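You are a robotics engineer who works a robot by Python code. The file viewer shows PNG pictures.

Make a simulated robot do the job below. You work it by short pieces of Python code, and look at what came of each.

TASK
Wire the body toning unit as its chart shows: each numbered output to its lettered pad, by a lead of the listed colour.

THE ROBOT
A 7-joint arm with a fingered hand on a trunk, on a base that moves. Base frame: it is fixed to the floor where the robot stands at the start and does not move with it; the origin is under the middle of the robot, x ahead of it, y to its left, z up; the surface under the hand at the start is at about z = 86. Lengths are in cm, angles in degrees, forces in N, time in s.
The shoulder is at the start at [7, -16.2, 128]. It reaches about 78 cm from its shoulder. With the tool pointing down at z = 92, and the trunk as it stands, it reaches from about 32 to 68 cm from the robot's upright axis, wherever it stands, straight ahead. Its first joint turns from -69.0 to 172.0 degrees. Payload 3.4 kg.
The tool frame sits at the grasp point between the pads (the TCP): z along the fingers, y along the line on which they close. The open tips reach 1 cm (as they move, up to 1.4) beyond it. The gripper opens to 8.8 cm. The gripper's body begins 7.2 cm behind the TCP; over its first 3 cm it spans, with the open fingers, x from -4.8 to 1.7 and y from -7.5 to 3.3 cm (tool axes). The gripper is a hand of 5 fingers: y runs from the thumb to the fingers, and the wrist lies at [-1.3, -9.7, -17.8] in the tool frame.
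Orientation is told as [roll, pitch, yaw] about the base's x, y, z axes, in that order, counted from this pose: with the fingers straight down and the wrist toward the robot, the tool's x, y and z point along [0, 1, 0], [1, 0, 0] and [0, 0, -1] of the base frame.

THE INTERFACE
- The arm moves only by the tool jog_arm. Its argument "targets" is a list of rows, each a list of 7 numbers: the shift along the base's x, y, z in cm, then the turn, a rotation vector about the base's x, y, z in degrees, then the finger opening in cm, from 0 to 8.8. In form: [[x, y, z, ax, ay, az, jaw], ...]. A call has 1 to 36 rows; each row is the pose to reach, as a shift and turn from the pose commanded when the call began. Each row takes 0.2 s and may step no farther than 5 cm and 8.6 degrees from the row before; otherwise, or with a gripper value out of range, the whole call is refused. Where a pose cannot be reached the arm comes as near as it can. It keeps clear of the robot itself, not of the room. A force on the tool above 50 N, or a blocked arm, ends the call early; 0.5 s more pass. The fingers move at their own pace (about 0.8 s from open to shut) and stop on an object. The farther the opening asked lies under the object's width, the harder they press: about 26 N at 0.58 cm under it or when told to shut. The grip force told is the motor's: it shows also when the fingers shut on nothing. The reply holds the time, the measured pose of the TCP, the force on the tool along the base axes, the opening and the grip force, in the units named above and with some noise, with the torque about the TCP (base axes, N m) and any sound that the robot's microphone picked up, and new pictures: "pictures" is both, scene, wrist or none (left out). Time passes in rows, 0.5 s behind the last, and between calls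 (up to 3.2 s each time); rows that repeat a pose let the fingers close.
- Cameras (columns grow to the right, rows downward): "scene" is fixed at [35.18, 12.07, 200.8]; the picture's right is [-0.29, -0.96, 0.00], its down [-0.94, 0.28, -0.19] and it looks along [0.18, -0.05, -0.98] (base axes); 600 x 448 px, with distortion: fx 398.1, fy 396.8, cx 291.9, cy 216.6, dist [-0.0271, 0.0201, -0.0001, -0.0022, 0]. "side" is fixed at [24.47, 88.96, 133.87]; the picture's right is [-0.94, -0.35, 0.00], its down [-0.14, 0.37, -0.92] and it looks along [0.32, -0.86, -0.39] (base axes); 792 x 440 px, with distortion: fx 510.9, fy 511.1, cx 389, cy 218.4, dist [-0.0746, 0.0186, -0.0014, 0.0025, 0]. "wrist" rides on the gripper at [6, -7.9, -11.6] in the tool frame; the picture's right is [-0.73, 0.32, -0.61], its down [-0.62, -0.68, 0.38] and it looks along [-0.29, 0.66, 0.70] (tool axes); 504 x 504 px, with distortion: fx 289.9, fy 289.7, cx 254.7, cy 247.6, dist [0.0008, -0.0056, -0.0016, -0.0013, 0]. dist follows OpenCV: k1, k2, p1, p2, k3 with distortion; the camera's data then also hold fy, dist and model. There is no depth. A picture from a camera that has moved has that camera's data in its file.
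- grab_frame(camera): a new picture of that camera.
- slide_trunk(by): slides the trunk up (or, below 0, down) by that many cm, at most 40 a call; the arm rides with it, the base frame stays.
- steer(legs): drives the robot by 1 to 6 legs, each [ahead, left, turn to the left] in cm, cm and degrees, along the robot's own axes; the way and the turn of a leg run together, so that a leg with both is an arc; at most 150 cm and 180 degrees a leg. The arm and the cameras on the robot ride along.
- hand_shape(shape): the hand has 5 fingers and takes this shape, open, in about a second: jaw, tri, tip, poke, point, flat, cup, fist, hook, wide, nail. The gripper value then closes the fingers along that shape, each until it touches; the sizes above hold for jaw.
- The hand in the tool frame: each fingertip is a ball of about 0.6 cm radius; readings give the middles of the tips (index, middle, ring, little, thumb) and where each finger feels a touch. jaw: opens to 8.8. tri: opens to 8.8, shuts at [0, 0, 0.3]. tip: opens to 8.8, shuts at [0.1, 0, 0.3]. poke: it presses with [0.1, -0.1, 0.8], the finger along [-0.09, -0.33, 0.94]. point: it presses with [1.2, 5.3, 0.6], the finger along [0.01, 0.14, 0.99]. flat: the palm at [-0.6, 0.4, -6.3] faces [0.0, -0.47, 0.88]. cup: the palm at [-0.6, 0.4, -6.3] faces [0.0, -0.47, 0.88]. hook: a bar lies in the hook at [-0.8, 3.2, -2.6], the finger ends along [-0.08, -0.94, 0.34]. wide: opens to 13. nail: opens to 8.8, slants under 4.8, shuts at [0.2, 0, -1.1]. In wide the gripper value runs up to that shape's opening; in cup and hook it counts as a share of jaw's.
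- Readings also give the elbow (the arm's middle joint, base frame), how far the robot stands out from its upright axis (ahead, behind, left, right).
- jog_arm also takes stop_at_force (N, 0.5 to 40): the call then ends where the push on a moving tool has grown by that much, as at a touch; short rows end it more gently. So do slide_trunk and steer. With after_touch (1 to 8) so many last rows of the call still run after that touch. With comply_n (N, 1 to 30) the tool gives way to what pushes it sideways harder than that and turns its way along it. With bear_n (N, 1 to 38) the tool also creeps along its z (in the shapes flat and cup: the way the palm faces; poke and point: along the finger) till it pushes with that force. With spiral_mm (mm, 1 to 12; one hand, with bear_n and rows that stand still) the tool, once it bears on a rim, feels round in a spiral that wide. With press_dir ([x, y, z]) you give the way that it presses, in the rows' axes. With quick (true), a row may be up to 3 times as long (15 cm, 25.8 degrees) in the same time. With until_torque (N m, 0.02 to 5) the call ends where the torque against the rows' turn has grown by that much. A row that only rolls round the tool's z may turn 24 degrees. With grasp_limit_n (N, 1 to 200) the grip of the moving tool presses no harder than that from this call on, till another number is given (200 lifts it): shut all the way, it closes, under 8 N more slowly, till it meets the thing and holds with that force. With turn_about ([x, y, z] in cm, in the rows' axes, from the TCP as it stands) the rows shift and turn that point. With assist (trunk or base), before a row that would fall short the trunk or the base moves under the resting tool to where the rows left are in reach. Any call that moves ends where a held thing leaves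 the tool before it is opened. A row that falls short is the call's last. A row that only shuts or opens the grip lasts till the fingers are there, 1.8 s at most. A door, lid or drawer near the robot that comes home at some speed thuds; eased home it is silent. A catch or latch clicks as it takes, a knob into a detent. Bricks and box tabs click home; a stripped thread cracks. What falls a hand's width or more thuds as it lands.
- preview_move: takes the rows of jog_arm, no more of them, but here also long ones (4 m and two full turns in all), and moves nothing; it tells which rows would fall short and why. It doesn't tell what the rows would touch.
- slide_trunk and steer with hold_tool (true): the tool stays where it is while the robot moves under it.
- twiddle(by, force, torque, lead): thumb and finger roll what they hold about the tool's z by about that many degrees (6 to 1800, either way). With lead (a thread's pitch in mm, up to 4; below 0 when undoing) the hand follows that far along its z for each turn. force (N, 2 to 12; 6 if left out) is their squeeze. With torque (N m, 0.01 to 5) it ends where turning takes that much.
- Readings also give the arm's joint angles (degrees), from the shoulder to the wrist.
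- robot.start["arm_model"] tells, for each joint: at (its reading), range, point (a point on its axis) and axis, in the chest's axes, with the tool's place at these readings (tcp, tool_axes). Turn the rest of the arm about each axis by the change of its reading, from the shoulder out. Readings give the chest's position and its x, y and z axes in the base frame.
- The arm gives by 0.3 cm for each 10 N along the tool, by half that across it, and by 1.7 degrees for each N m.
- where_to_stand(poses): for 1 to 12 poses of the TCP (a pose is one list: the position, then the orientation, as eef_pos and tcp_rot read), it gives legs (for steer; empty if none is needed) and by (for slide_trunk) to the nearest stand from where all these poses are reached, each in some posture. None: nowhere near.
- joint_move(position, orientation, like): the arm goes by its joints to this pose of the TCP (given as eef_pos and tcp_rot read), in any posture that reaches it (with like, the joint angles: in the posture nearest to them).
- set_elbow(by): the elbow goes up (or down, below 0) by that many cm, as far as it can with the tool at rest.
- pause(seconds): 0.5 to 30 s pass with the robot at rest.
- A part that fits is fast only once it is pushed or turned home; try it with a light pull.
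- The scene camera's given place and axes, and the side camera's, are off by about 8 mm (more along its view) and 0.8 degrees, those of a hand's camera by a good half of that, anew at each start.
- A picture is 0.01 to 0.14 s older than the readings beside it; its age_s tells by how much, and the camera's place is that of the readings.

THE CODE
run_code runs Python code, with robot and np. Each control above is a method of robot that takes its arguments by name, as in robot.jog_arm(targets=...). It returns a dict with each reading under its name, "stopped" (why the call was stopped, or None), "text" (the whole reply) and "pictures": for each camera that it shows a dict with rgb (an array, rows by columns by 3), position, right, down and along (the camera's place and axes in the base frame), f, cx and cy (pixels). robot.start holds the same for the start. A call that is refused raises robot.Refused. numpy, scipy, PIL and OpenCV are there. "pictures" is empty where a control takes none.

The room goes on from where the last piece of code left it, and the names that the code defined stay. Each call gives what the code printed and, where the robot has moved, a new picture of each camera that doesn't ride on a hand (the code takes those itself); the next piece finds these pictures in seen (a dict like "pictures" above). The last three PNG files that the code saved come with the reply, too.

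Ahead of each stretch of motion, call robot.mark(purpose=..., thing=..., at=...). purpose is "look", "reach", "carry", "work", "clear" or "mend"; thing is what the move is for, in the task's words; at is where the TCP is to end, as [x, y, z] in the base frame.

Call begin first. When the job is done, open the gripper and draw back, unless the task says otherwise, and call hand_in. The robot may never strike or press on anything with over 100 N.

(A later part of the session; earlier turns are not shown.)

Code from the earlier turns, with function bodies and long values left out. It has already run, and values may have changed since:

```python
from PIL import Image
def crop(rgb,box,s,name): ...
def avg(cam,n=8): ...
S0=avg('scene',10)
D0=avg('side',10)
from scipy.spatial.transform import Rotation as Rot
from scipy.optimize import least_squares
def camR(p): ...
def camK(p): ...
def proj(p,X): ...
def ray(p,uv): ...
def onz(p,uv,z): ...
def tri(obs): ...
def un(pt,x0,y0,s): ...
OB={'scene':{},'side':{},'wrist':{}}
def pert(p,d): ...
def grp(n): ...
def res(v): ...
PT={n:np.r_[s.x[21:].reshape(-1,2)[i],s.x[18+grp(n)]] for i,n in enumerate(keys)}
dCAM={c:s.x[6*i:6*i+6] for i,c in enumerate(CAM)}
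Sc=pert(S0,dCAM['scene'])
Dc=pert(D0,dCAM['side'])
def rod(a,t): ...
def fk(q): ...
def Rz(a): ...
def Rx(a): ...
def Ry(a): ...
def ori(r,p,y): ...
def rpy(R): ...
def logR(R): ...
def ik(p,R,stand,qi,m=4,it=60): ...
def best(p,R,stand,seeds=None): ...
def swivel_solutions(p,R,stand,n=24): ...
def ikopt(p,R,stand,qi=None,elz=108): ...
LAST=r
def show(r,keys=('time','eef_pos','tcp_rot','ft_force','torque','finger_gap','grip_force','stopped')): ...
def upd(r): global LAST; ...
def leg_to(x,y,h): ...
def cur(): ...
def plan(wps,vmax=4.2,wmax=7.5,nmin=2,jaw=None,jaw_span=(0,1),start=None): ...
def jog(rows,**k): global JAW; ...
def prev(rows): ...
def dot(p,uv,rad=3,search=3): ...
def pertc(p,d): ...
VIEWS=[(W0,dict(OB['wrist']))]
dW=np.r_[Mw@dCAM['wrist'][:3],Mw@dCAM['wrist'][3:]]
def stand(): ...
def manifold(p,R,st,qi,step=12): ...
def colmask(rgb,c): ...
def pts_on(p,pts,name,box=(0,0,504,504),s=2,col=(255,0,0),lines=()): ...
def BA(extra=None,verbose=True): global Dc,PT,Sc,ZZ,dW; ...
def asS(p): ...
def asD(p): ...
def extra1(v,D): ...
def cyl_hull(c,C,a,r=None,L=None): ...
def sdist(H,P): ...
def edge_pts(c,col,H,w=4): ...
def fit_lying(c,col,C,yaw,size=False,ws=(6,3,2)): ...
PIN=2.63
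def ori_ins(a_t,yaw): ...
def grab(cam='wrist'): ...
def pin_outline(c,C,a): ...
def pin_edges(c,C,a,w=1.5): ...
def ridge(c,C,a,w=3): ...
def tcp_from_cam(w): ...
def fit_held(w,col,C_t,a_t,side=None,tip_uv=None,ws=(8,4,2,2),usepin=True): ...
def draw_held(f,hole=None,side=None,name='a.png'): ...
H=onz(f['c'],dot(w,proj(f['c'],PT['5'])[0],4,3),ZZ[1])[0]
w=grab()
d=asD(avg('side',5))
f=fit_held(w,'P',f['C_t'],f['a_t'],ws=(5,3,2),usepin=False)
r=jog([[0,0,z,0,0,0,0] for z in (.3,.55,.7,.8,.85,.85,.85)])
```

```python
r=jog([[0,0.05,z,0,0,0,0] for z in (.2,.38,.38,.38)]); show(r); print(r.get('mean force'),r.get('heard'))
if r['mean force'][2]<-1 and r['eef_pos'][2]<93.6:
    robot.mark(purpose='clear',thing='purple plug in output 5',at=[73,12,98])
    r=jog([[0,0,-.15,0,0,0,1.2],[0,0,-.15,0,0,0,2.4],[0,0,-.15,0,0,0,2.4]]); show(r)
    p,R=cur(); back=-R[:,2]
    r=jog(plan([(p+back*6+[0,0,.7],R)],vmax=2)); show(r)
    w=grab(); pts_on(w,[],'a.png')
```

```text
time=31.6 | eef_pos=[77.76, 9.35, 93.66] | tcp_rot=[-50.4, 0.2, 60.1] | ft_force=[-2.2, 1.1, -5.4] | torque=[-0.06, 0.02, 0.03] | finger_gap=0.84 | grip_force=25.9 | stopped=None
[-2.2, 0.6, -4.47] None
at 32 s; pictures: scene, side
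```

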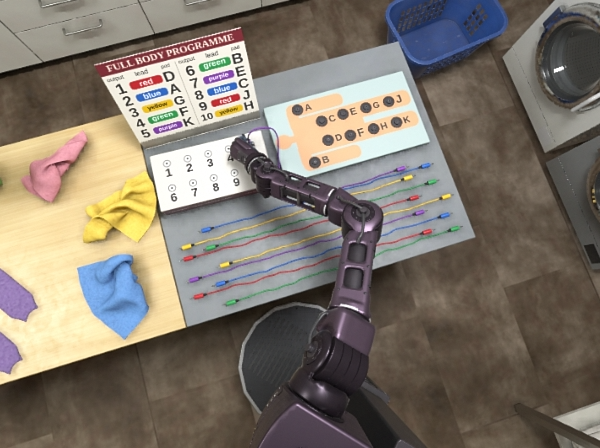

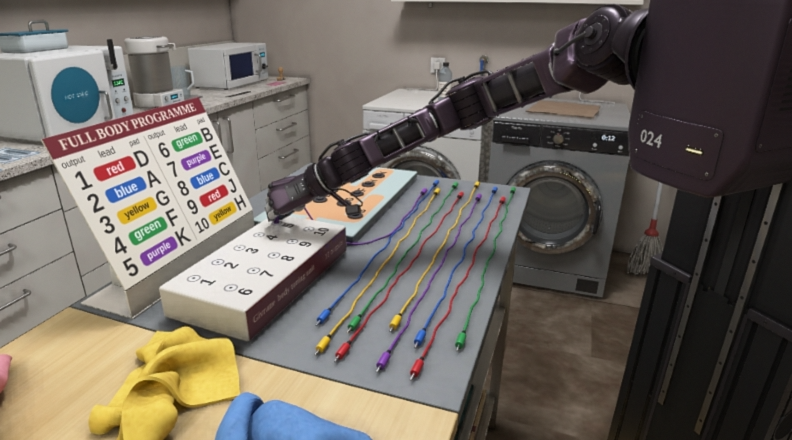

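```python
w2=grab()
Image.fromarray(np.hstack([pts_on(x,[],None,(160,250,280,350),5) for x in (w,w2)])).save('a.png')
```

```text
at 32 s; pictures: a.png
```

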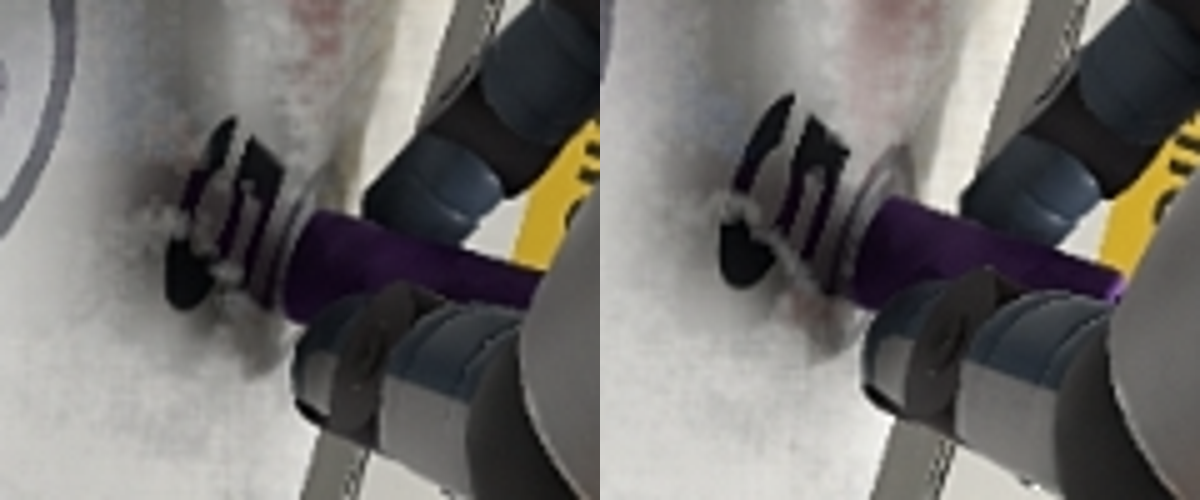

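```python
robot.mark(purpose='clear',thing='purple plug in output 5',at=[73,12,98])
r=jog([[0,0,-.25,0,0,0,0],[0,0,-.25,0,0,0,2.4],[0,0,-.25,0,0,0,2.4],[0,0,-.25,0,0,0,2.4]]); show(r)
p,R=cur(); back=-R[:,2]
r=jog(plan([(p+back*6+[0,0,.7],R)],vmax=2)); show(r); print(r.get('heard'))
w=grab(); pts_on(w,[],'a.png')
d=asD(avg('side',5)); pts_on(d,[],'b.png',(240,160,400,280),6)
```

```text
time=33.3 | eef_pos=[77.83, 9.5, 93.59] | tcp_rot=[-50.4, 0.1, 60.0] | ft_force=[-0.5, -0.2, 0.6] | torque=[0.0, 0.03, -0.02] | finger_gap=2.68 | grip_force=0.1 | stopped=None
time=34.7 | eef_pos=[73.63, 11.82, 98.23] | tcp_rot=[-50.4, 0.0, 60.0] | ft_force=[0.7, 0.0, 0.3] | torque=[0.0, 0.0, -0.06] | finger_gap=2.65 | grip_force=0.2 | stopped=None
None
at 35 s; pictures: scene, side, a.png, b.png
```

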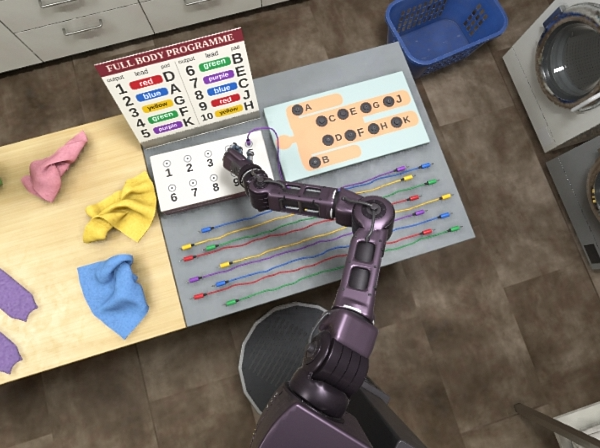

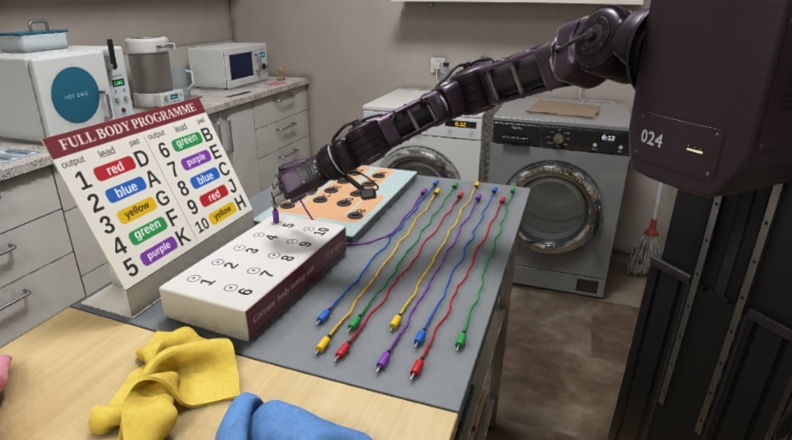

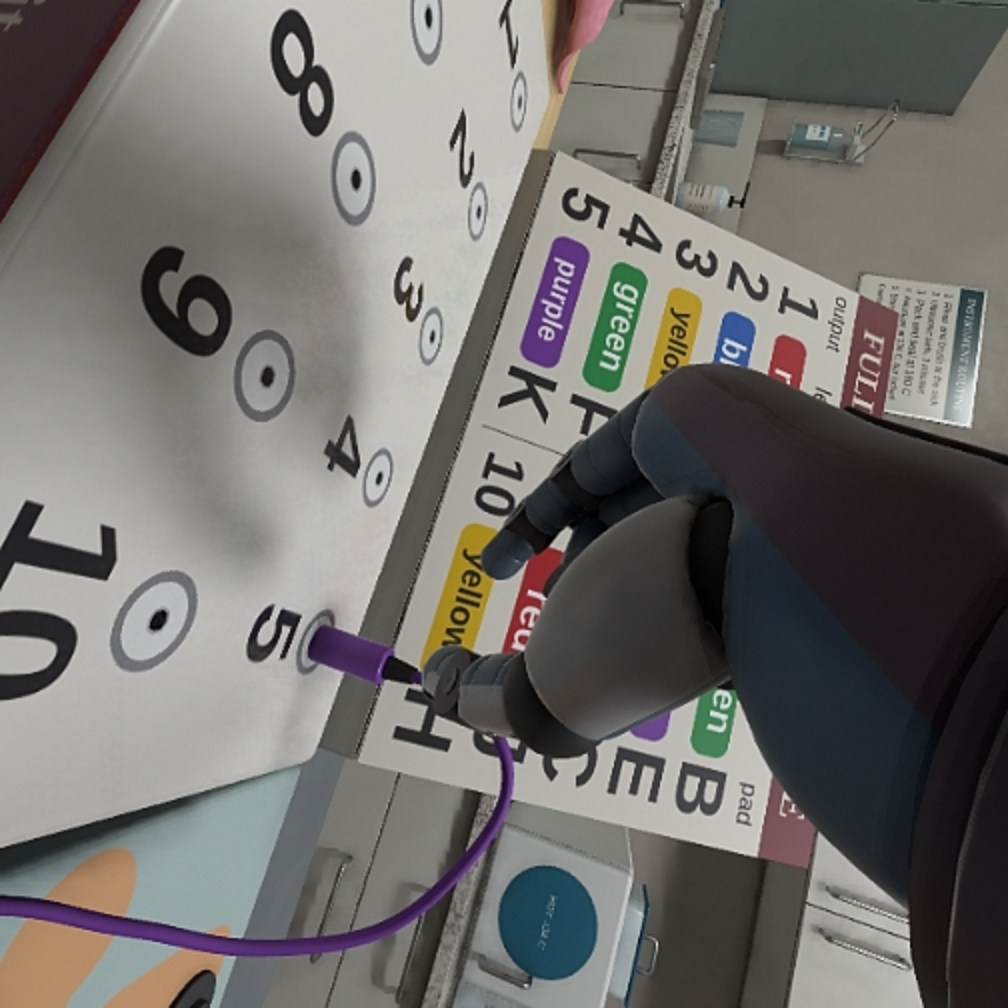

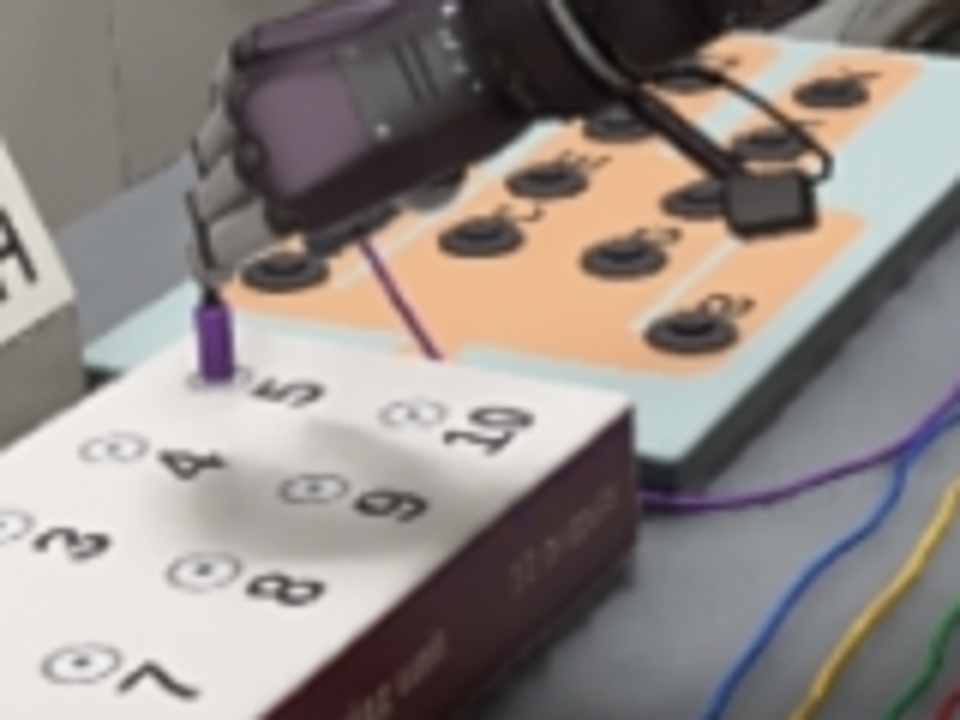

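```python
o={}
for n,pt,rad in [('4',(378,479),4),('3',(432,337),3),('2',(478,212),3),('1',(519,102),2),('9',(268,376),7),('10',(158,621),8),('8',(356,179),6)]: o[n]=dot(w,un(pt,0,0,2),rad,1)
VIEWS.append((w,o)); BA(lambda v,D:[(v[18]-86.6)/.05])
DONE={'5':'P'}
PP=np.array([0.05,-0.1,0.33])
HAND=np.array([[0,1.8,.3,.6],[0,-1.9,.2,.7],[.4,2.6,-1.8,.7],[.6,3,-3.6,.8],[1,2.2,-7,1],[.3,-3.2,-2,.8],[.5,-3.8,-4.5,.9],[.6,-3.5,-7,1.3],
 [-.9,1,-2.6,.65],[-2.3,.8,-3.2,.65],[-3.5,.6,-4,.6],[-1,2.6,-3.2,.7],[-2.5,2.4,-3.7,.7],[-3.8,2.2,-4.4,.65],[-4,1.5,-7,.9],[-3.8,-1,-9,1.1],[-3.5,-3.5,-11,1.4],[6.4,-8.8,-12.5,1.9],[3.5,-8,-13.5,.8],[-1.3,-6.4,-13.4,4],[-1.3,-9.7,-17.8,4.6]])
def boxd(X,lo,hi): q=np.maximum(np.maximum(lo-X,X-hi),0); return np.linalg.norm(q,axis=1)-np.maximum(0,np.minimum(X-lo,hi-X).min(1))
def clearance(rows,plug=None,skip=(),start=None):
    p0,Rs=start or cur(); worst={}
    for i,rw in enumerate(rows):
        p=p0+rw[:3]; R=Rot.from_rotvec(np.radians(rw[3:6])).as_matrix()@Rs
        S=HAND if plug is None else np.r_[HAND,[np.r_[plug[0]+plug[1]*PIN,0]]]
        X=S[:,:3]@R.T+p; rad=S[:,3]
        ds={'table':X[:,2]-86,'unit':boxd(X,np.array([64,5,86]),np.array([82,38.3,92.06])),'board':boxd(X,np.array([61.5,-43.5,86]),np.array([89,2.5,88])),
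            'chart':(86.5+np.maximum(0,X[:,2]-91.7)*.47-X[:,0])*.9+np.where(X[:,1]<0,50,0)}
        for n in DONE:
            if n in skip: continue
            ds['plug'+n]=np.hypot(np.linalg.norm(X[:,:2]-PT[n][:2],axis=1),np.maximum(0,X[:,2]-PT[n][2]-3.1))-.6
        for k,v in ds.items():
            v=v-rad; j=v.argmin()
            if k not in worst or v[j]<worst[k][0]: worst[k]=(round(float(v[j]),1),i,int(j))
    return {k:v for k,v in worst.items() if v[0]<2.5}
def reachable(rows):
    r=robot.preview_move(targets=np.asarray(rows).round(3).tolist()); t=r['text'].split('\n')[0]
    if 'every row' not in t: print(t)
    return 'every row' in t
def slerp(Ra,Rb,a): return Rot.from_rotvec(logR(Rb@Ra.T)*a).as_matrix()@Ra
def hover_pose(C,Rg):
    t=np.r_[C[:2],86.7]-Rg@PP; zt=Rg[:,2].copy(); zt[2]=0
    return t+[0,0,2.6]-zt*2.2-Rg[:,1]*.7
n='Y1L'; Rg=ori(40,0,0); hp=hover_pose(PT[n],Rg); p,R=cur()
rows=plan([([64,20,101],slerp(R,Rg,.45)),(hp+[0.5,-2,5],slerp(R,Rg,.9)),(hp,Rg)],jaw=2.3)
print(len(rows),clearance(rows),reachable(rows))
```

```text
cost 68.63596832222476 
 [[-1.69 -1.08  0.61 -0.73  0.   -0.16]
 [ 0.17  0.63  0.01  0.29  0.41 -0.75]
 [ 0.24 -0.12  0.13 -0.39  0.17 -0.08]] [86.58 91.96 88.7 ] sd [0.04 0.05 0.08 0.05 0.05 0.05 0.04 0.05 0.1 ]
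[0.15, 0.23, 0.18, 0.33, 0.61, 0.22, 0.66, 0.39, 0.8]
16 {} True
at 35 s; pictures: scene, side
```

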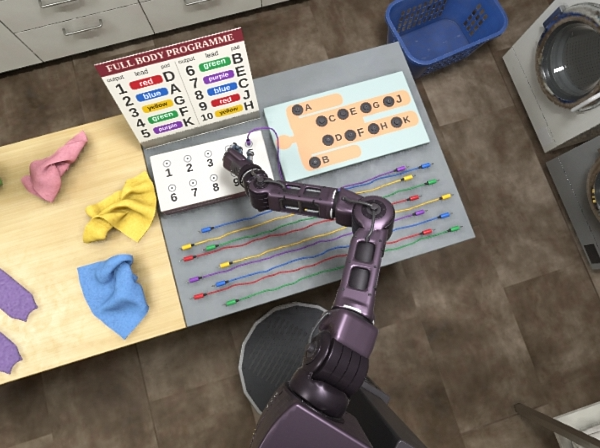

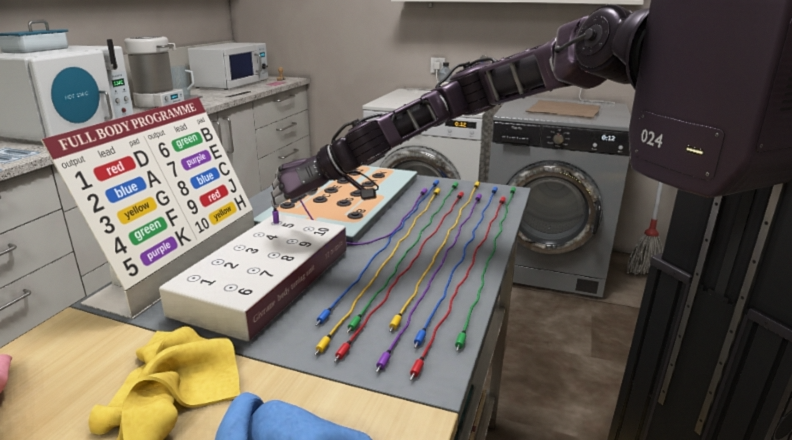

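```python
def BA(extra=None,verbose=True):
    global dW,PT,Sc,Dc,ZZ
    keys=[k for k in PT.keys()]; X0=np.array([PT[n] for n in keys]); nk=len(keys); nv=len(VIEWS)
    def res(v,det=False):
        z=v[18:21]; X=np.c_[v[21:21+2*nk].reshape(-1,2),[z[grp(n)] for n in keys]]; D=dict(zip(keys,X)); out=[]; ds=[]; pv=v[21+2*nk:].reshape(-1,6)
        for c,p,d in (('scene',S0,v[0:6]),('side',D0,v[6:12])):
            ns=list(OB[c]); e=proj(pert(p,d),[D[n] for n in ns])-np.array([OB[c][n] for n in ns])
            e=e*np.array([0.3 if grp(n)==2 else 1 for n in ns])[:,None]; out+=list(e.ravel()/0.3); ds.append(e)
        for (p,o),d in zip(VIEWS,pv):
            ns=list(o); e=proj(pertc(p,v[12:18]+d),[D[n] for n in ns])-np.array([o[n] for n in ns]); out+=list(e.ravel()/0.3); ds.append(e)
            out+=list(d[:3]/.07)+list(d[3:]/.1)
        if det: return ds
        out+=list(v[0:3]/.8)+list(v[3:6]/.7)+list(v[6:9]/.8)+list(v[9:12]/.7)+list(v[12:15]/.4)+list(v[15:18]/.5)+[(v[18]-86.6)/.05]
        if extra: out+=list(extra(v,D))
        return np.array(out)
    s=least_squares(res,np.r_[dCAM['scene'],dCAM['side'],dW,ZZ,X0[:,:2].ravel(),np.zeros(6*nv)],max_nfev=6)
    v=s.x; dW=v[12:18]; ZZ=v[18:21]; dCAM['scene']=v[:6]; dCAM['side']=v[6:12]; Sc=pert(S0,v[:6]); Dc=pert(D0,v[6:12])
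    PT={n:np.r_[v[21:21+2*nk].reshape(-1,2)[i],v[18+grp(n)]] for i,n in enumerate(keys)}
    if verbose:
        print('cost',s.cost,'\n',v[:18].reshape(3,6),ZZ); print([round(float(np.sqrt((e**2).mean())),2) for e in res(v,True)]); print(v[21+2*nk:].reshape(-1,6))
BA(); print(PT['5'],PT['10'],PT['Y1L'])
def look_lying(n,C0,yaw0=0,ws=(8,4,2)):
    w=grab(); c=pertc(w,dW); f=fit_lying(c,n[0],np.r_[C0[:2],ZZ[0]],yaw0,ws=ws)
    u=proj(c,np.r_[C0[:2],ZZ[0]])[0]; x0,y0=int(u[0])-100,int(u[1])-80
    pts_on(w,[] if f is None else f[4][::3],'a.png',(x0,y0,x0+200,y0+160),4,lines=[] if f is None else [f[3]])
    if f is None: print('no fit'); return None
    print(n,'at',f[0],'yaw',round(f[1],1),'inliers',f[5],'expected',C0); return dict(C=f[0],yaw=f[1],n=f[5],w=w)
robot.mark(purpose='reach',thing='yellow lead, plug for output 10',at=(PT[n]+[0,0,.4]).round(1).tolist())
r=jog(rows); show(r); print(r['joint angles'],r['elbow'])
g=look_lying(n,PT[n]); print(tcp_from_cam(g['w'])[0])
```

```text
cost 33.28368701472333 
 [[-1.25 -0.44  0.42 -1.03  0.11 -0.14]
 [ 0.32  0.41 -0.34  0.21  0.22 -0.76]
 [ 0.37 -0.03  0.34 -0.05  0.04  0.01]] [86.61 92.09 88.79]
[0.12, 0.14, 0.11, 0.15, 0.11, 0.02, 0.07, 0.0, 0.09]
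[[ 0.02  0.    0.01  0.02 -0.02 -0.11]
 [ 0.03  0.09  0.02 -0.08  0.03 -0.04]
 [-0.08 -0.03  0.04  0.03 -0.03  0.1 ]
 [ 0.03 -0.02  0.02  0.01  0.01 -0.01]
 [ 0.02 -0.09 -0.09  0.01  0.01  0.07]
 [-0.01  0.   -0.   -0.   -0.    0.  ]
 [ 0.    0.04  0.01 -0.01 -0.   -0.01]]
[77.8   9.36 92.09] [70.33  9.66 92.09] [54.89 34.95 86.61]
time=38.4 | eef_pos=[54.11, 33.2, 89.39] | tcp_rot=[39.9, 0.0, 0.2] | ft_force=[-0.5, 0.1, -0.1] | torque=[0.0, 0.02, 0.04] | finger_gap=2.2 | grip_force=0.0 | stopped=None
[0.7, 31.1, -16.5, 108.0, 4.6, -51.3, 86.9] [32.22, -2.35, 101.3]
Y1L at [54.92 34.94 86.61] yaw 1.2 inliers 110 expected [54.89 34.95 86.61]
[54.03 33.23 89.41]
at 38 s; pictures: scene, side, a.png
```

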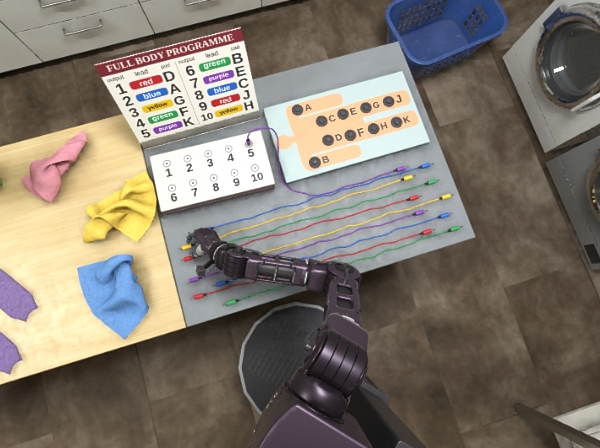

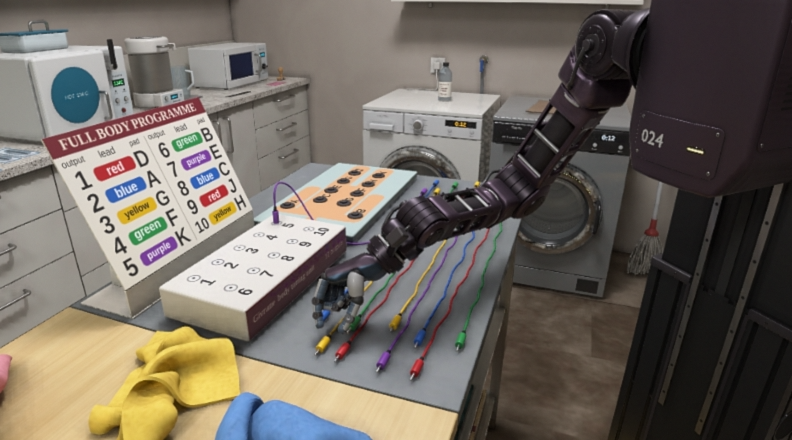

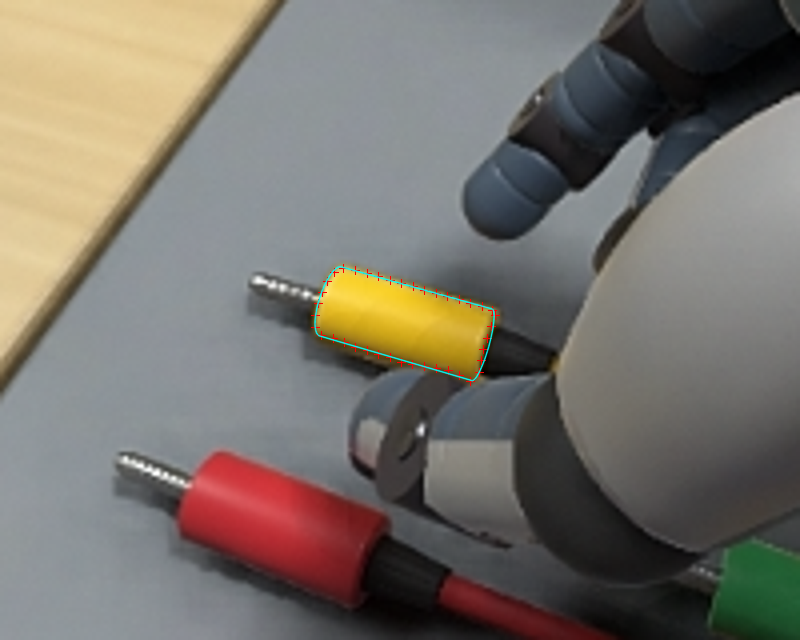

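```python
ZT=87.0
def descend(g,Rg,off=(0,0,0),jaw=2.1,zt=None):
    pc,Rc=tcp_from_cam(g['w']); p,R=cur(); t=g['C']+np.array(off)-Rg@PP
    d=np.r_[(t-pc)[:2],(zt or ZT)-p[2]]; rv=np.degrees(logR(Rg@R.T))
    yv=Rg[:,1]; dy=yv*(d@yv); dr=d-dy; dr[2]=0
    rows=[np.r_[dy*a+dr*b+[0,0,d[2]*c_],rv*a,jaw] for a,b,c_ in [(.4,.25,.08),(.85,.6,.22),(1,.9,.42),(1,1,.62),(1,1,.8),(1,1,.91),(1,1,.97),(1,1,1),(1,1,1.02)]]
    r=jog(rows,stop_at_force=3); show(r); print('touch',r.get('touch'),r.get('heard')); return r
def pinch():
    r=jog([[0,0,0,0,0,0,0.0]]); show(r); print('touch',r.get('touch'),r['fingertips'][0],r['fingertips'][4]); return 0.6<r['finger_gap']<1.25
def carry_rows(sock,Ri,C_t,vias,h=1.1):
    pi=PT[sock]+[0,0,h+PIN]-Ri@C_t; p,R=cur()
    wps=[(np.array(v[0],float),slerp(R,Ri,v[1])) for v in vias]+[(pi+[0,0,2.2]-np.r_[Ri[:2,2],0]*1.2,slerp(R,Ri,.96)),(pi,Ri)]
    return plan(wps,vmax=3.5,wmax=7)
def aim(sock,col,C_t,a_t,use_side=True,ws=(8,4,2,2)):
    w=grab(); d=asD(avg('side',5))
    f=fit_held(w,col,C_t,a_t,ws=ws); 
    f=fit_held(w,col,f['C_t'],f['a_t'],side=d if use_side else None,ws=(3,2,2,2))
    u=dot(w,proj(f['c'],PT[sock])[0],4,3); Hh=onz(f['c'],u,PT[sock][2])[0]
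    f['H']=Hh; f['u']=u; f['w']=w; f['d']=d
    print({k:f[k] for k in ('C','a','C_t','a_t','tip','n')},'ridge',None if f['rd'] is None else round(f['rd'][2]),'hole',Hh,'map',PT[sock])
    draw_held(f,PT[sock],d); return f
r=descend(g,ori(40,0,g['yaw']),off=(0.08,0,0))
if abs(r['eef_pos'][2]-ZT)<0.2 and pinch():
    robot.mark(purpose='carry',thing='yellow lead, plug to output 10',at=(PT['10']+[0,0,1.4]).round(1).tolist())
    a_t=np.array([.766,0,.643]); C_t=np.array([.15,-.15,.25]); Ri=ori_ins(a_t,60); p,R=cur()
    rows=carry_rows('10',Ri,C_t,[(p+[0,-.3,2.5],0),(p+[1.5,-6,9],.15),([62,18,100],.55)])
    cl=clearance(rows[3:],(C_t,a_t)); print(len(rows),cl)
    if reachable(rows) and all(v[0]>.3 for v in cl.values()):
        r=jog(rows); show(r); f=aim('10','Y',C_t,a_t)
```

```text
time=40.7 | eef_pos=[55.27, 34.7, 87.05] | tcp_rot=[39.9, -0.1, 0.8] | ft_force=[0.1, -1.0, 0.6] | torque=[0.03, 0.04, 0.01] | finger_gap=2.1 | grip_force=0.0 | stopped=None
touch [None, None, None, None, [-0.39, -1.91, 0.95]] None
time=42.0 | eef_pos=[55.26, 34.7, 87.04] | tcp_rot=[39.9, -0.1, 0.8] | ft_force=[0.0, 0.2, 0.3] | torque=[0.0, -0.01, 0.02] | finger_gap=0.68 | grip_force=11.8 | stopped=None
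touch [[0.05, 0.61, 0.31], None, None, None, [0.03, -0.69, 0.25]] [0.11, 0.82, 0.35] [-0.06, -1.1, 0.22]
18 {'unit': (1.1, 14, 21)}
time=46.2 | eef_pos=[70.43, 9.9, 96.12] | tcp_rot=[-49.7, 0.3, 60.0] | ft_force=[-0.3, 0.1, 0.3] | torque=[0.0, 0.0, 0.0] | finger_gap=0.77 | grip_force=11.6 | stopped=None
{'C': array([70.55,  9.54, 95.99]), 'a': array([-0.02,  0.03, -1.  ]), 'C_t': array([-0.  , -0.13,  0.33]), 'a_t': array([0.78, 0.02, 0.62]), 'tip': array([70.49,  9.62, 93.36]), 'n': 48} ridge 86 hole [70.56  9.48 92.09] map [70.33  9.66 92.09]
at 48 s; pictures: scene, side, a.png
```

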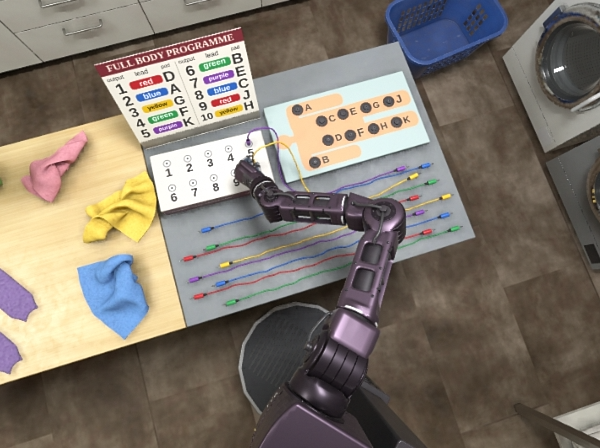

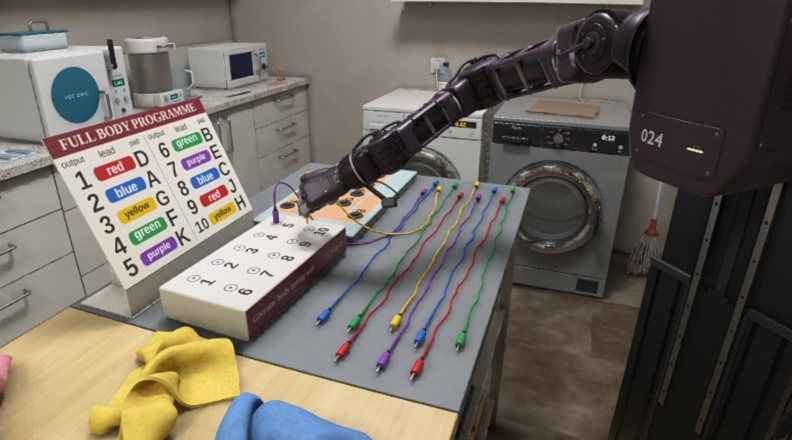

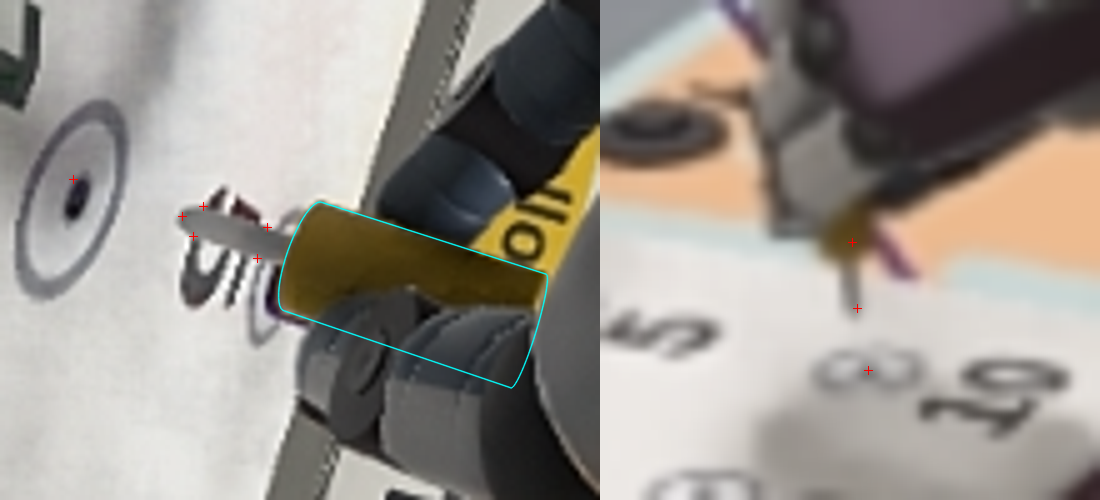

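```python
def aim(sock,col,C_t,a_t,use_side=True,ws=(8,4,2,2),u=None,rad=4):
    w=grab(); d=asD(avg('side',5)); c=pertc(w,dW)
    if u is None: u=dot(w,proj(c,PT[sock])[0],rad,5)
    rr=ray(c,u)[0]; v=PT[sock]-c['position']; t=v-rr*(v@rr); w=dict(w); w['position']=np.array(w['position'])+t
    f=fit_held(w,col,C_t,a_t,ws=ws)
    t1=f['tip']
    f=fit_held(w,col,f['C_t'],f['a_t'],side=d if use_side else None,ws=(3,2,2,2))
    f['H']=PT[sock]; f['u']=u; f['w']=w; f['d']=d; f['sock']=sock; f['col']=col
    print({k:f[k] for k in ('a','C_t','a_t','n')},'ridge',None if f['rd'] is None else round(f['rd'][2]),'camshift',t,'\n  err wrist-only',PT[sock]-t1,'err',PT[sock]-f['tip'])
    draw_held(f,PT[sock],d); return f
def correction_rows(f,h=0.25,straighten=True):
    e=f['H']+[0,0,h]-f['tip']; rv=np.cross(f['a'],[0,0,-1.]); ang=np.degrees(np.arcsin(np.linalg.norm(rv)))
    rv=rv/np.linalg.norm(rv)*ang if (straighten and ang>2) else np.zeros(3)
    Rr=Rot.from_rotvec(np.radians(rv)).as_matrix(); arm=f['tip']-f['p']; e=e-(Rr@arm-arm)
    k=max(1,int(np.ceil(ang/6))); A=[(.5,.25),(.9,.55),(1,.85),(1,1)] if k<=2 else [(i/(k+2),i/(k+3)) for i in range(1,k+3)]+[(1,1)]
    return [np.r_[e[:2]*a,e[2]*b,rv*a,0] for a,b in A]
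def push_in(f,depth=1.2,force=6):
    rows=correction_rows(f); last=rows[-1]
    rows+=[last+[0,0,-z,0,0,0,0] for z in np.arange(.13,depth,.13)]
    z0=LAST['eef_pos'][2]; r=jog(rows,stop_at_force=force); show(r)
    dep=f['H'][2]-(f['tip'][2]+r['eef_pos'][2]-z0); f['z0']=z0; print('depth by arm',round(dep,2),r.get('heard')); return r,dep
def peek(f,name='a.png'):
    w=grab(); d=asD(avg('side',4)); u=proj(f['c'],f['C']+f['a']*1.2)[0]; x0,y0=int(u[0])-60,int(u[1])-50
    im=pts_on(w,[],None,(x0,y0,x0+120,y0+100),5); u=proj(d,f['H'])[0]; x0,y0=int(u[0])-25,int(u[1])-30
    Image.fromarray(np.hstack([im,pts_on(d,[],None,(x0,y0,x0+50,y0+50),10)])).save(name); return w
f=aim('10','Y',f['C_t'],f['a_t'])
robot.mark(purpose='work',thing='yellow plug into output 10',at=(PT['10']+[0,0,1.4]).round(1).tolist())
r,dep=push_in(f); peek(f,'b.png')
```

```text
{'a': array([-0.03,  0.03, -1.  ]), 'C_t': array([-0.  , -0.14,  0.32]), 'a_t': array([0.78, 0.02, 0.62]), 'n': 44} ridge 83 camshift [-0.04  0.19 -0.09] 
  err wrist-only [ 0.04 -0.15 -1.23] err [-0.1  -0.15 -1.19]
time=50.5 | eef_pos=[70.12, 9.88, 94.16] | tcp_rot=[-51.7, 0.7, 59.9] | ft_force=[1.3, 0.7, 3.0] | torque=[0.02, -0.03, -0.02] | finger_gap=0.69 | grip_force=25.5 | stopped=None
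depth by arm 0.77 None
at 50 s; pictures: scene, side, a.png, b.png
```

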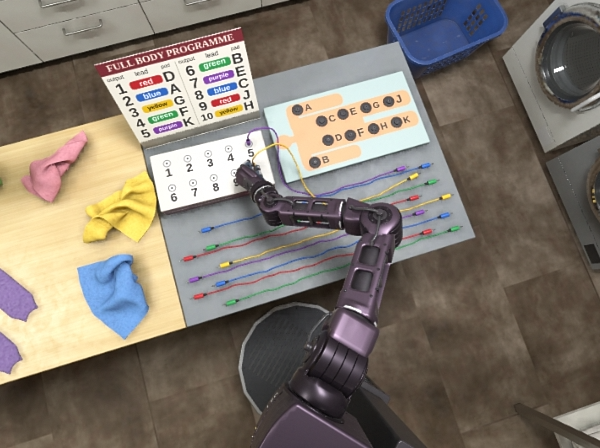

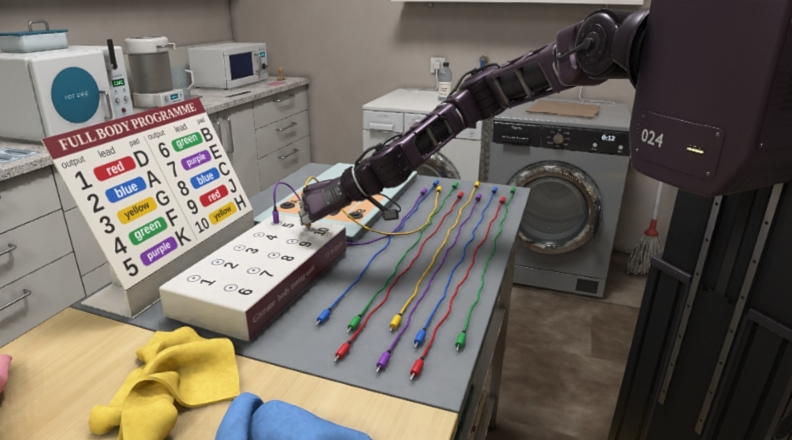

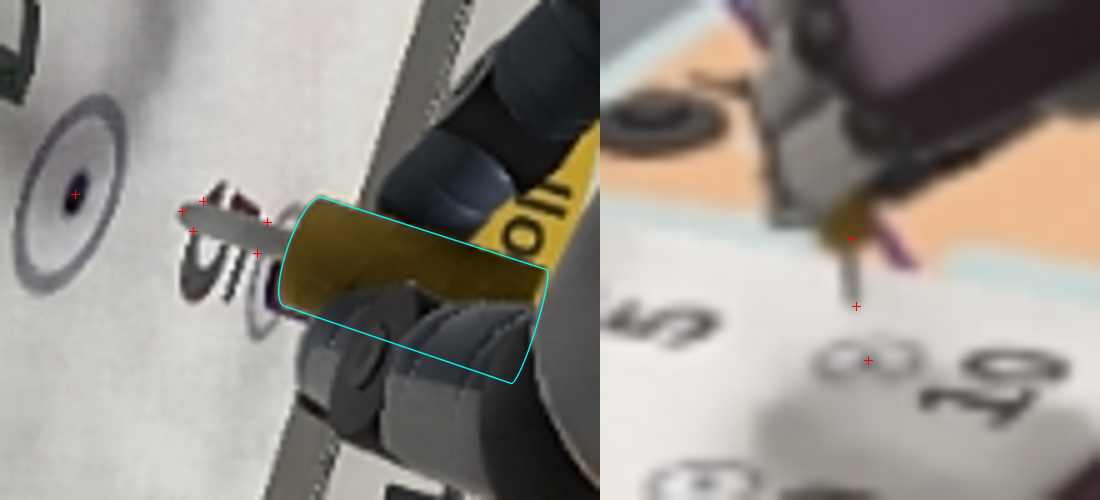

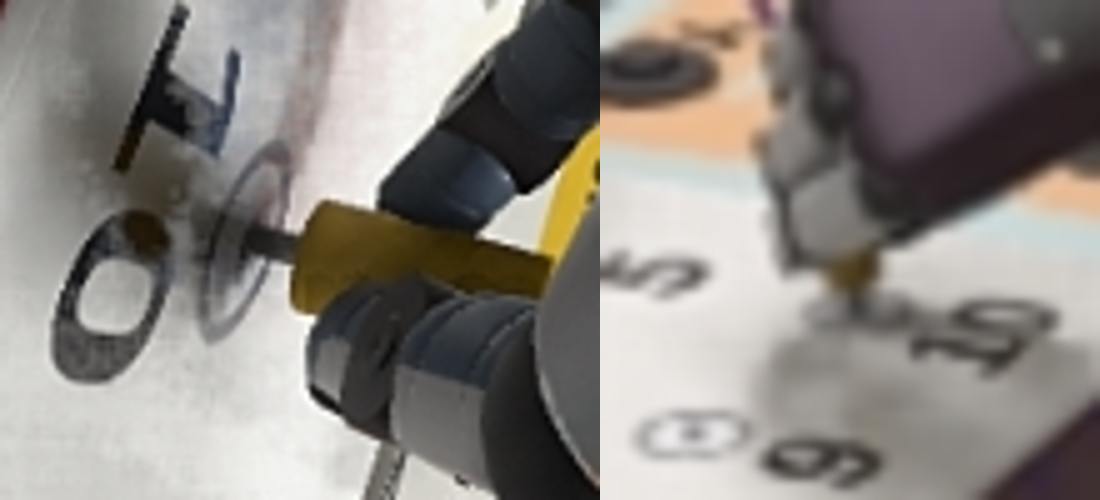

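```python
def seat(maxd=1.45,force=10):
    r=jog([[0,0,-z,0,0,0,0] for z in np.arange(.16,maxd,.13)],stop_at_force=force); show(r); print('heard',r.get('heard')); return r
def tug():
    F=max(LAST['ft_force'][2],0); z0=LAST['eef_pos'][2]; D=0.075*F+0.22
    r=jog([[0,0,D*a,0,0,0,0] for a in (.35,.65,.85,1,1,1)]); Fz=r['mean force'][2]
    if Fz>-1.2 and r['eef_pos'][2]-z0<.35:
        D=(Fz+2.5)/17; r=jog([[0,0,D*a,0,0,0,0] for a in (.6,1,1,1)]); Fz=r['mean force'][2]
    print('pull',r['mean force'],'rise',round(r['eef_pos'][2]-z0,2),r.get('heard')); return Fz<-1 and r['eef_pos'][2]-z0<.45
def release(n,col,jaw=2.3):
    DONE[n]=col; p,R=cur(); robot.mark(purpose='clear',thing='plug in '+('output ' if n.isdigit() else 'pad ')+n,at=(p-R[:,2]*5).round(1).tolist())
    r=jog([[0,0,-.12,0,0,0,jaw],[0,0,-.12,0,0,0,jaw],[0,0,-.12,0,0,0,jaw]]); show(r)
r=seat()
if r.get('heard') and 'snap' in str(r['heard']):
    if tug(): release('10','Y')
peek(f)
```

```text
time=52.6 | eef_pos=[69.98, 9.81, 93.99] | tcp_rot=[-52.0, 0.4, 59.8] | ft_force=[0.1, -1.3, 4.0] | torque=[-0.01, 0.04, -0.01] | finger_gap=0.67 | grip_force=25.6 | stopped=stopped in row 8: the force on the tool changed by as much as was asked; the commanded pose now lies on the row's line, as far along as the tool got
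heard None
at 53 s; pictures: scene, side, a.png
```

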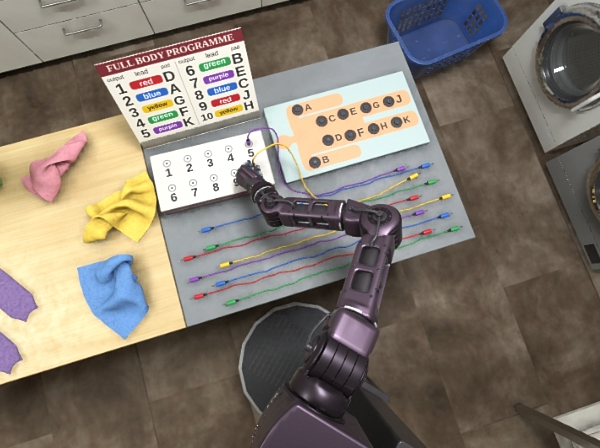

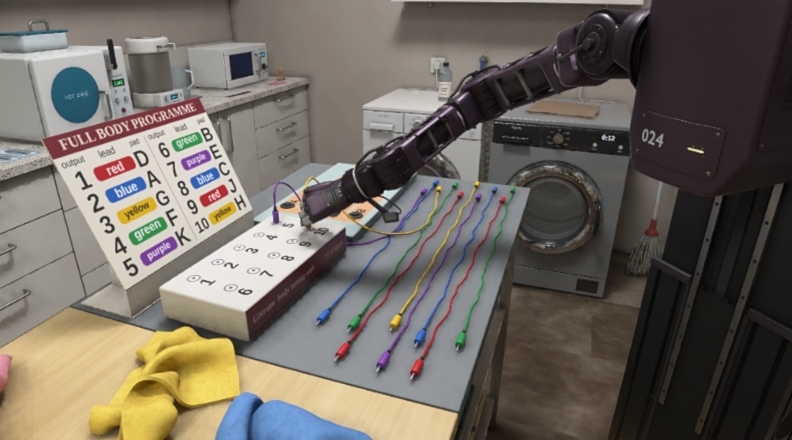

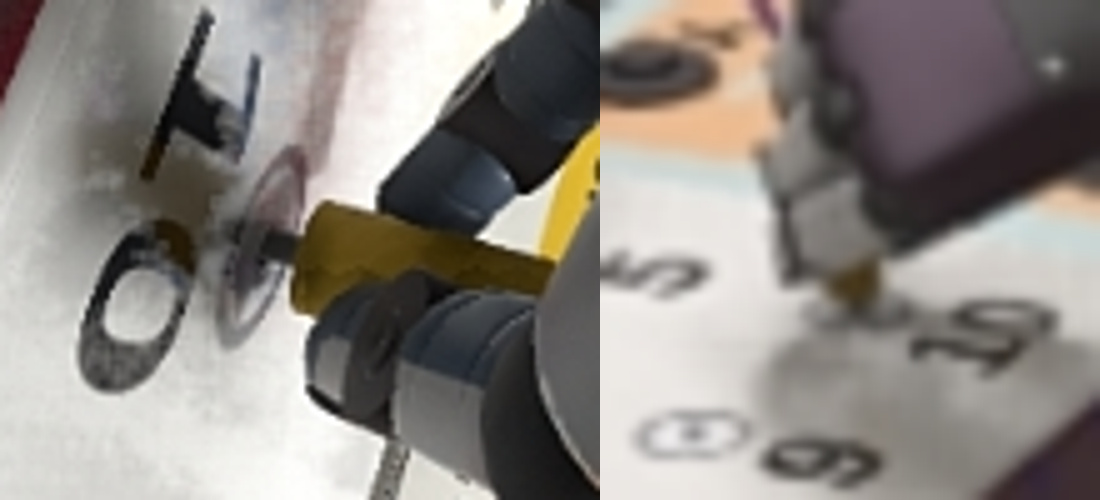

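```python
w=grab(); d=asD(avg('side',6)); g2=fit_held(w,'Y',f['C_t'],f['a_t'],ws=(5,3,2),usepin=False)
print({k:g2[k] for k in ('C','a','C_t','a_t','tip','n')}, PT['10']); print(LAST['text'])
draw_held(g2,PT['10'],d)
```

```text
{'C': array([70.19,  9.73, 94.  ]), 'a': array([ 0.09, -0.07, -0.99]), 'C_t': array([-0.06, -0.1 ,  0.18]), 'a_t': array([ 0.71, -0.01,  0.7 ]), 'tip': array([70.44,  9.54, 91.39]), 'n': 31} [70.33  9.66 92.09]
time: 52.6
eef_pos: [69.98, 9.81, 93.99]
tcp_rot: [-52.0, 0.4, 59.8]
ft_force: [0.1, -1.3, 4.0]
torque: [-0.01, 0.04, -0.01]
finger_gap: 0.67
grip_force: 25.6
shape: tip
fingertips: [[0.05, 0.81, 0.33], [-0.65, -0.21, -5.06], [-2.08, -0.42, -5.61], [-3.14, -0.44, -5.88], [0.03, -0.94, 0.19]]
touch: [[0.04, 0.58, 0.27], -, -, -, [-0.01, -0.72, 0.2]]
joint angles: [2.2, 70.0, -29.2, 101.7, -4.5, -47.1, 25.7]
elbow: [41.23, -12.37, 116.43]
joints allow a turn about the tool's z of: [230.0, -160.0]
trunk travel left (down, up): [-76.6, 17.4]
robot x, y, heading: [3.79, 14.16, 42.6]
stands out: [48.6, 26.1, 26.1, 51.9]
chest position: [3.67, 13.78, 127.91]
chest axes: [[0.7368, 0.6761, 0.0006], [-0.6761, 0.7368, 0.0019], [0.0009, -0.0018, 1.0]]
stopped in row 8: the force on the tool changed by as much as was asked; the commanded pose now lies on the row's line, as far along as the tool got
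at 53 s; pictures: a.png
```

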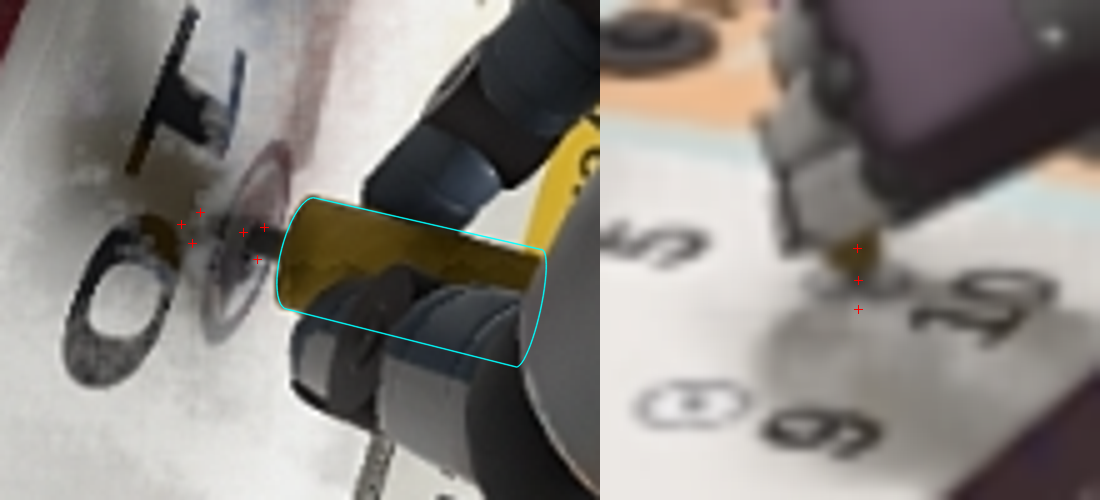

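```python
def seat(lat=(0,0),maxd=1.55,force=15,ff=0.14):
    R=cur()[1]; h=np.r_[R[:2,2],0]; h/=np.linalg.norm(h); lat=np.r_[lat,0]
    rows=[np.r_[lat*.6+[0,0,-.08],0,0,0,0]]+[np.r_[lat+h*ff*min(z,1.1)+[0,0,-z],0,0,0,0] for z in np.arange(.22,maxd,.14)]
    r=jog(rows,stop_at_force=force); show(r); print('heard',r.get('heard')); return r
r=seat((.17,-.12),1.4)
if r.get('heard') and 'snap' in str(r['heard']):
    if tug(): release('10','Y')
peek(f)
```

```text
time=55.4 | eef_pos=[70.17, 9.85, 93.43] | tcp_rot=[-51.9, 0.7, 60.0] | ft_force=[-4.9, 0.2, 5.2] | torque=[0.04, 0.01, -0.01] | finger_gap=0.67 | grip_force=26.4 | stopped=stopped in row 10: the force on the tool changed by as much as was asked; the commanded pose now lies on the row's line, as far along as the tool got
heard snap
pull [-4.79, 1.46, -2.27] rise 0.07 None
time=58.1 | eef_pos=[70.46, 9.73, 93.62] | tcp_rot=[-51.8, 0.9, 59.9] | ft_force=[0.8, -0.7, -0.3] | torque=[-0.04, -0.02, 0.01] | finger_gap=2.41 | grip_force=0.0 | stopped=None
at 58 s; pictures: scene, side, a.png
```

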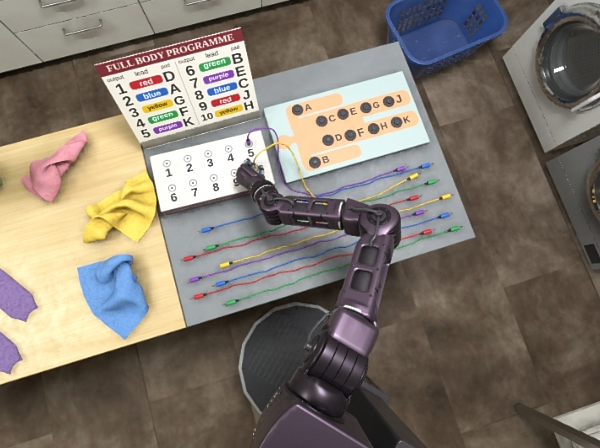

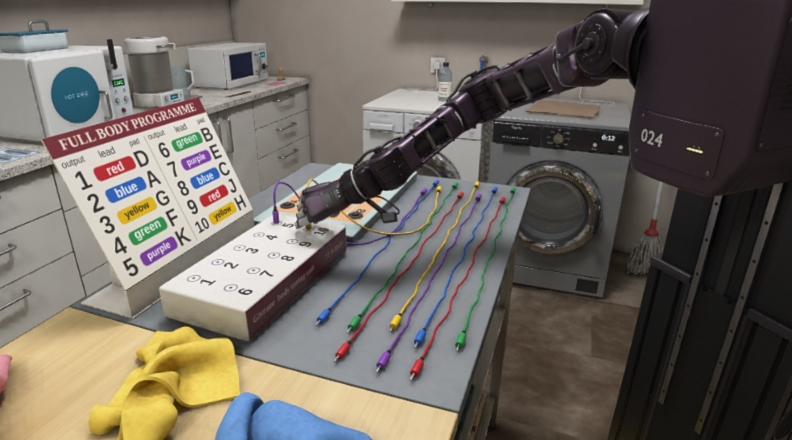

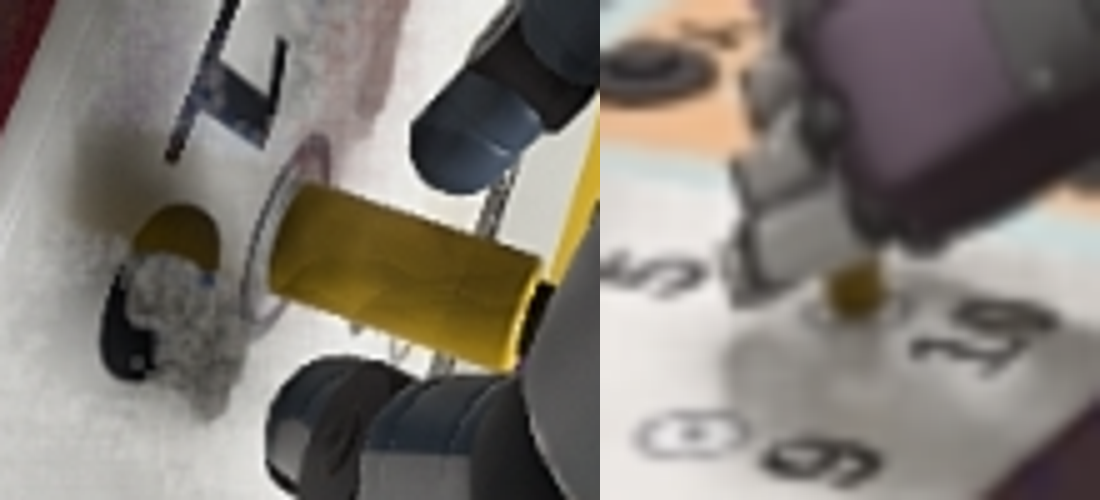

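```python
def next_rows(hp,Rg,vias,jaw=2.2,back=4.5):
    p,R=cur(); zt=R[:,2]
    wps=[(p-zt*back+[0,0,.6],R)]+[(np.array(v[0],float),slerp(R,Rg,v[1])) for v in vias]+[(hp+[0,0,4.5]-np.r_[Rg[:2,2],0]*2.5,slerp(R,Rg,.92)),(hp,Rg)]
    return plan(wps,jaw=jaw,jaw_span=(.4,.8))
def go_hover(n,what,Rg,vias,C=None,yaw0=0,**k):
    C=PT[n] if C is None else np.array(C); hp=hover_pose(C,Rg); rows=next_rows(hp,Rg,vias,**k)
    cl=clearance(rows[2:]); print(len(rows),cl)
    if reachable(rows) and all(v[0]>.2 for v in cl.values()):
        robot.mark(purpose='reach',thing=what,at=(C+[0,0,.4]).round(1).tolist())
        r=jog(rows); show(r); print(r['joint angles'],r['elbow'],r.get('heard')); return look_lying(n,C,yaw0)
g=go_hover('R1L','red lead, plug for output 9',ori(40,0,0),[([59,20,100],.45)])
```

```text
18 {}
time=62.1 | eef_pos=[51.07, 33.53, 89.44] | tcp_rot=[40.0, 0.1, 0.0] | ft_force=[-0.6, -0.5, 0.0] | torque=[0.02, 0.05, 0.01] | finger_gap=2.3 | grip_force=0.0 | stopped=None
[-3.3, 25.2, -13.7, 112.7, 0.9, -54.4, 83.5] [28.84, -1.74, 99.77] None
R1L at [51.43 35.31 86.61] yaw -1.4 inliers 82 expected [51.54 35.24 86.61]
at 62 s; pictures: scene, side, a.png
```

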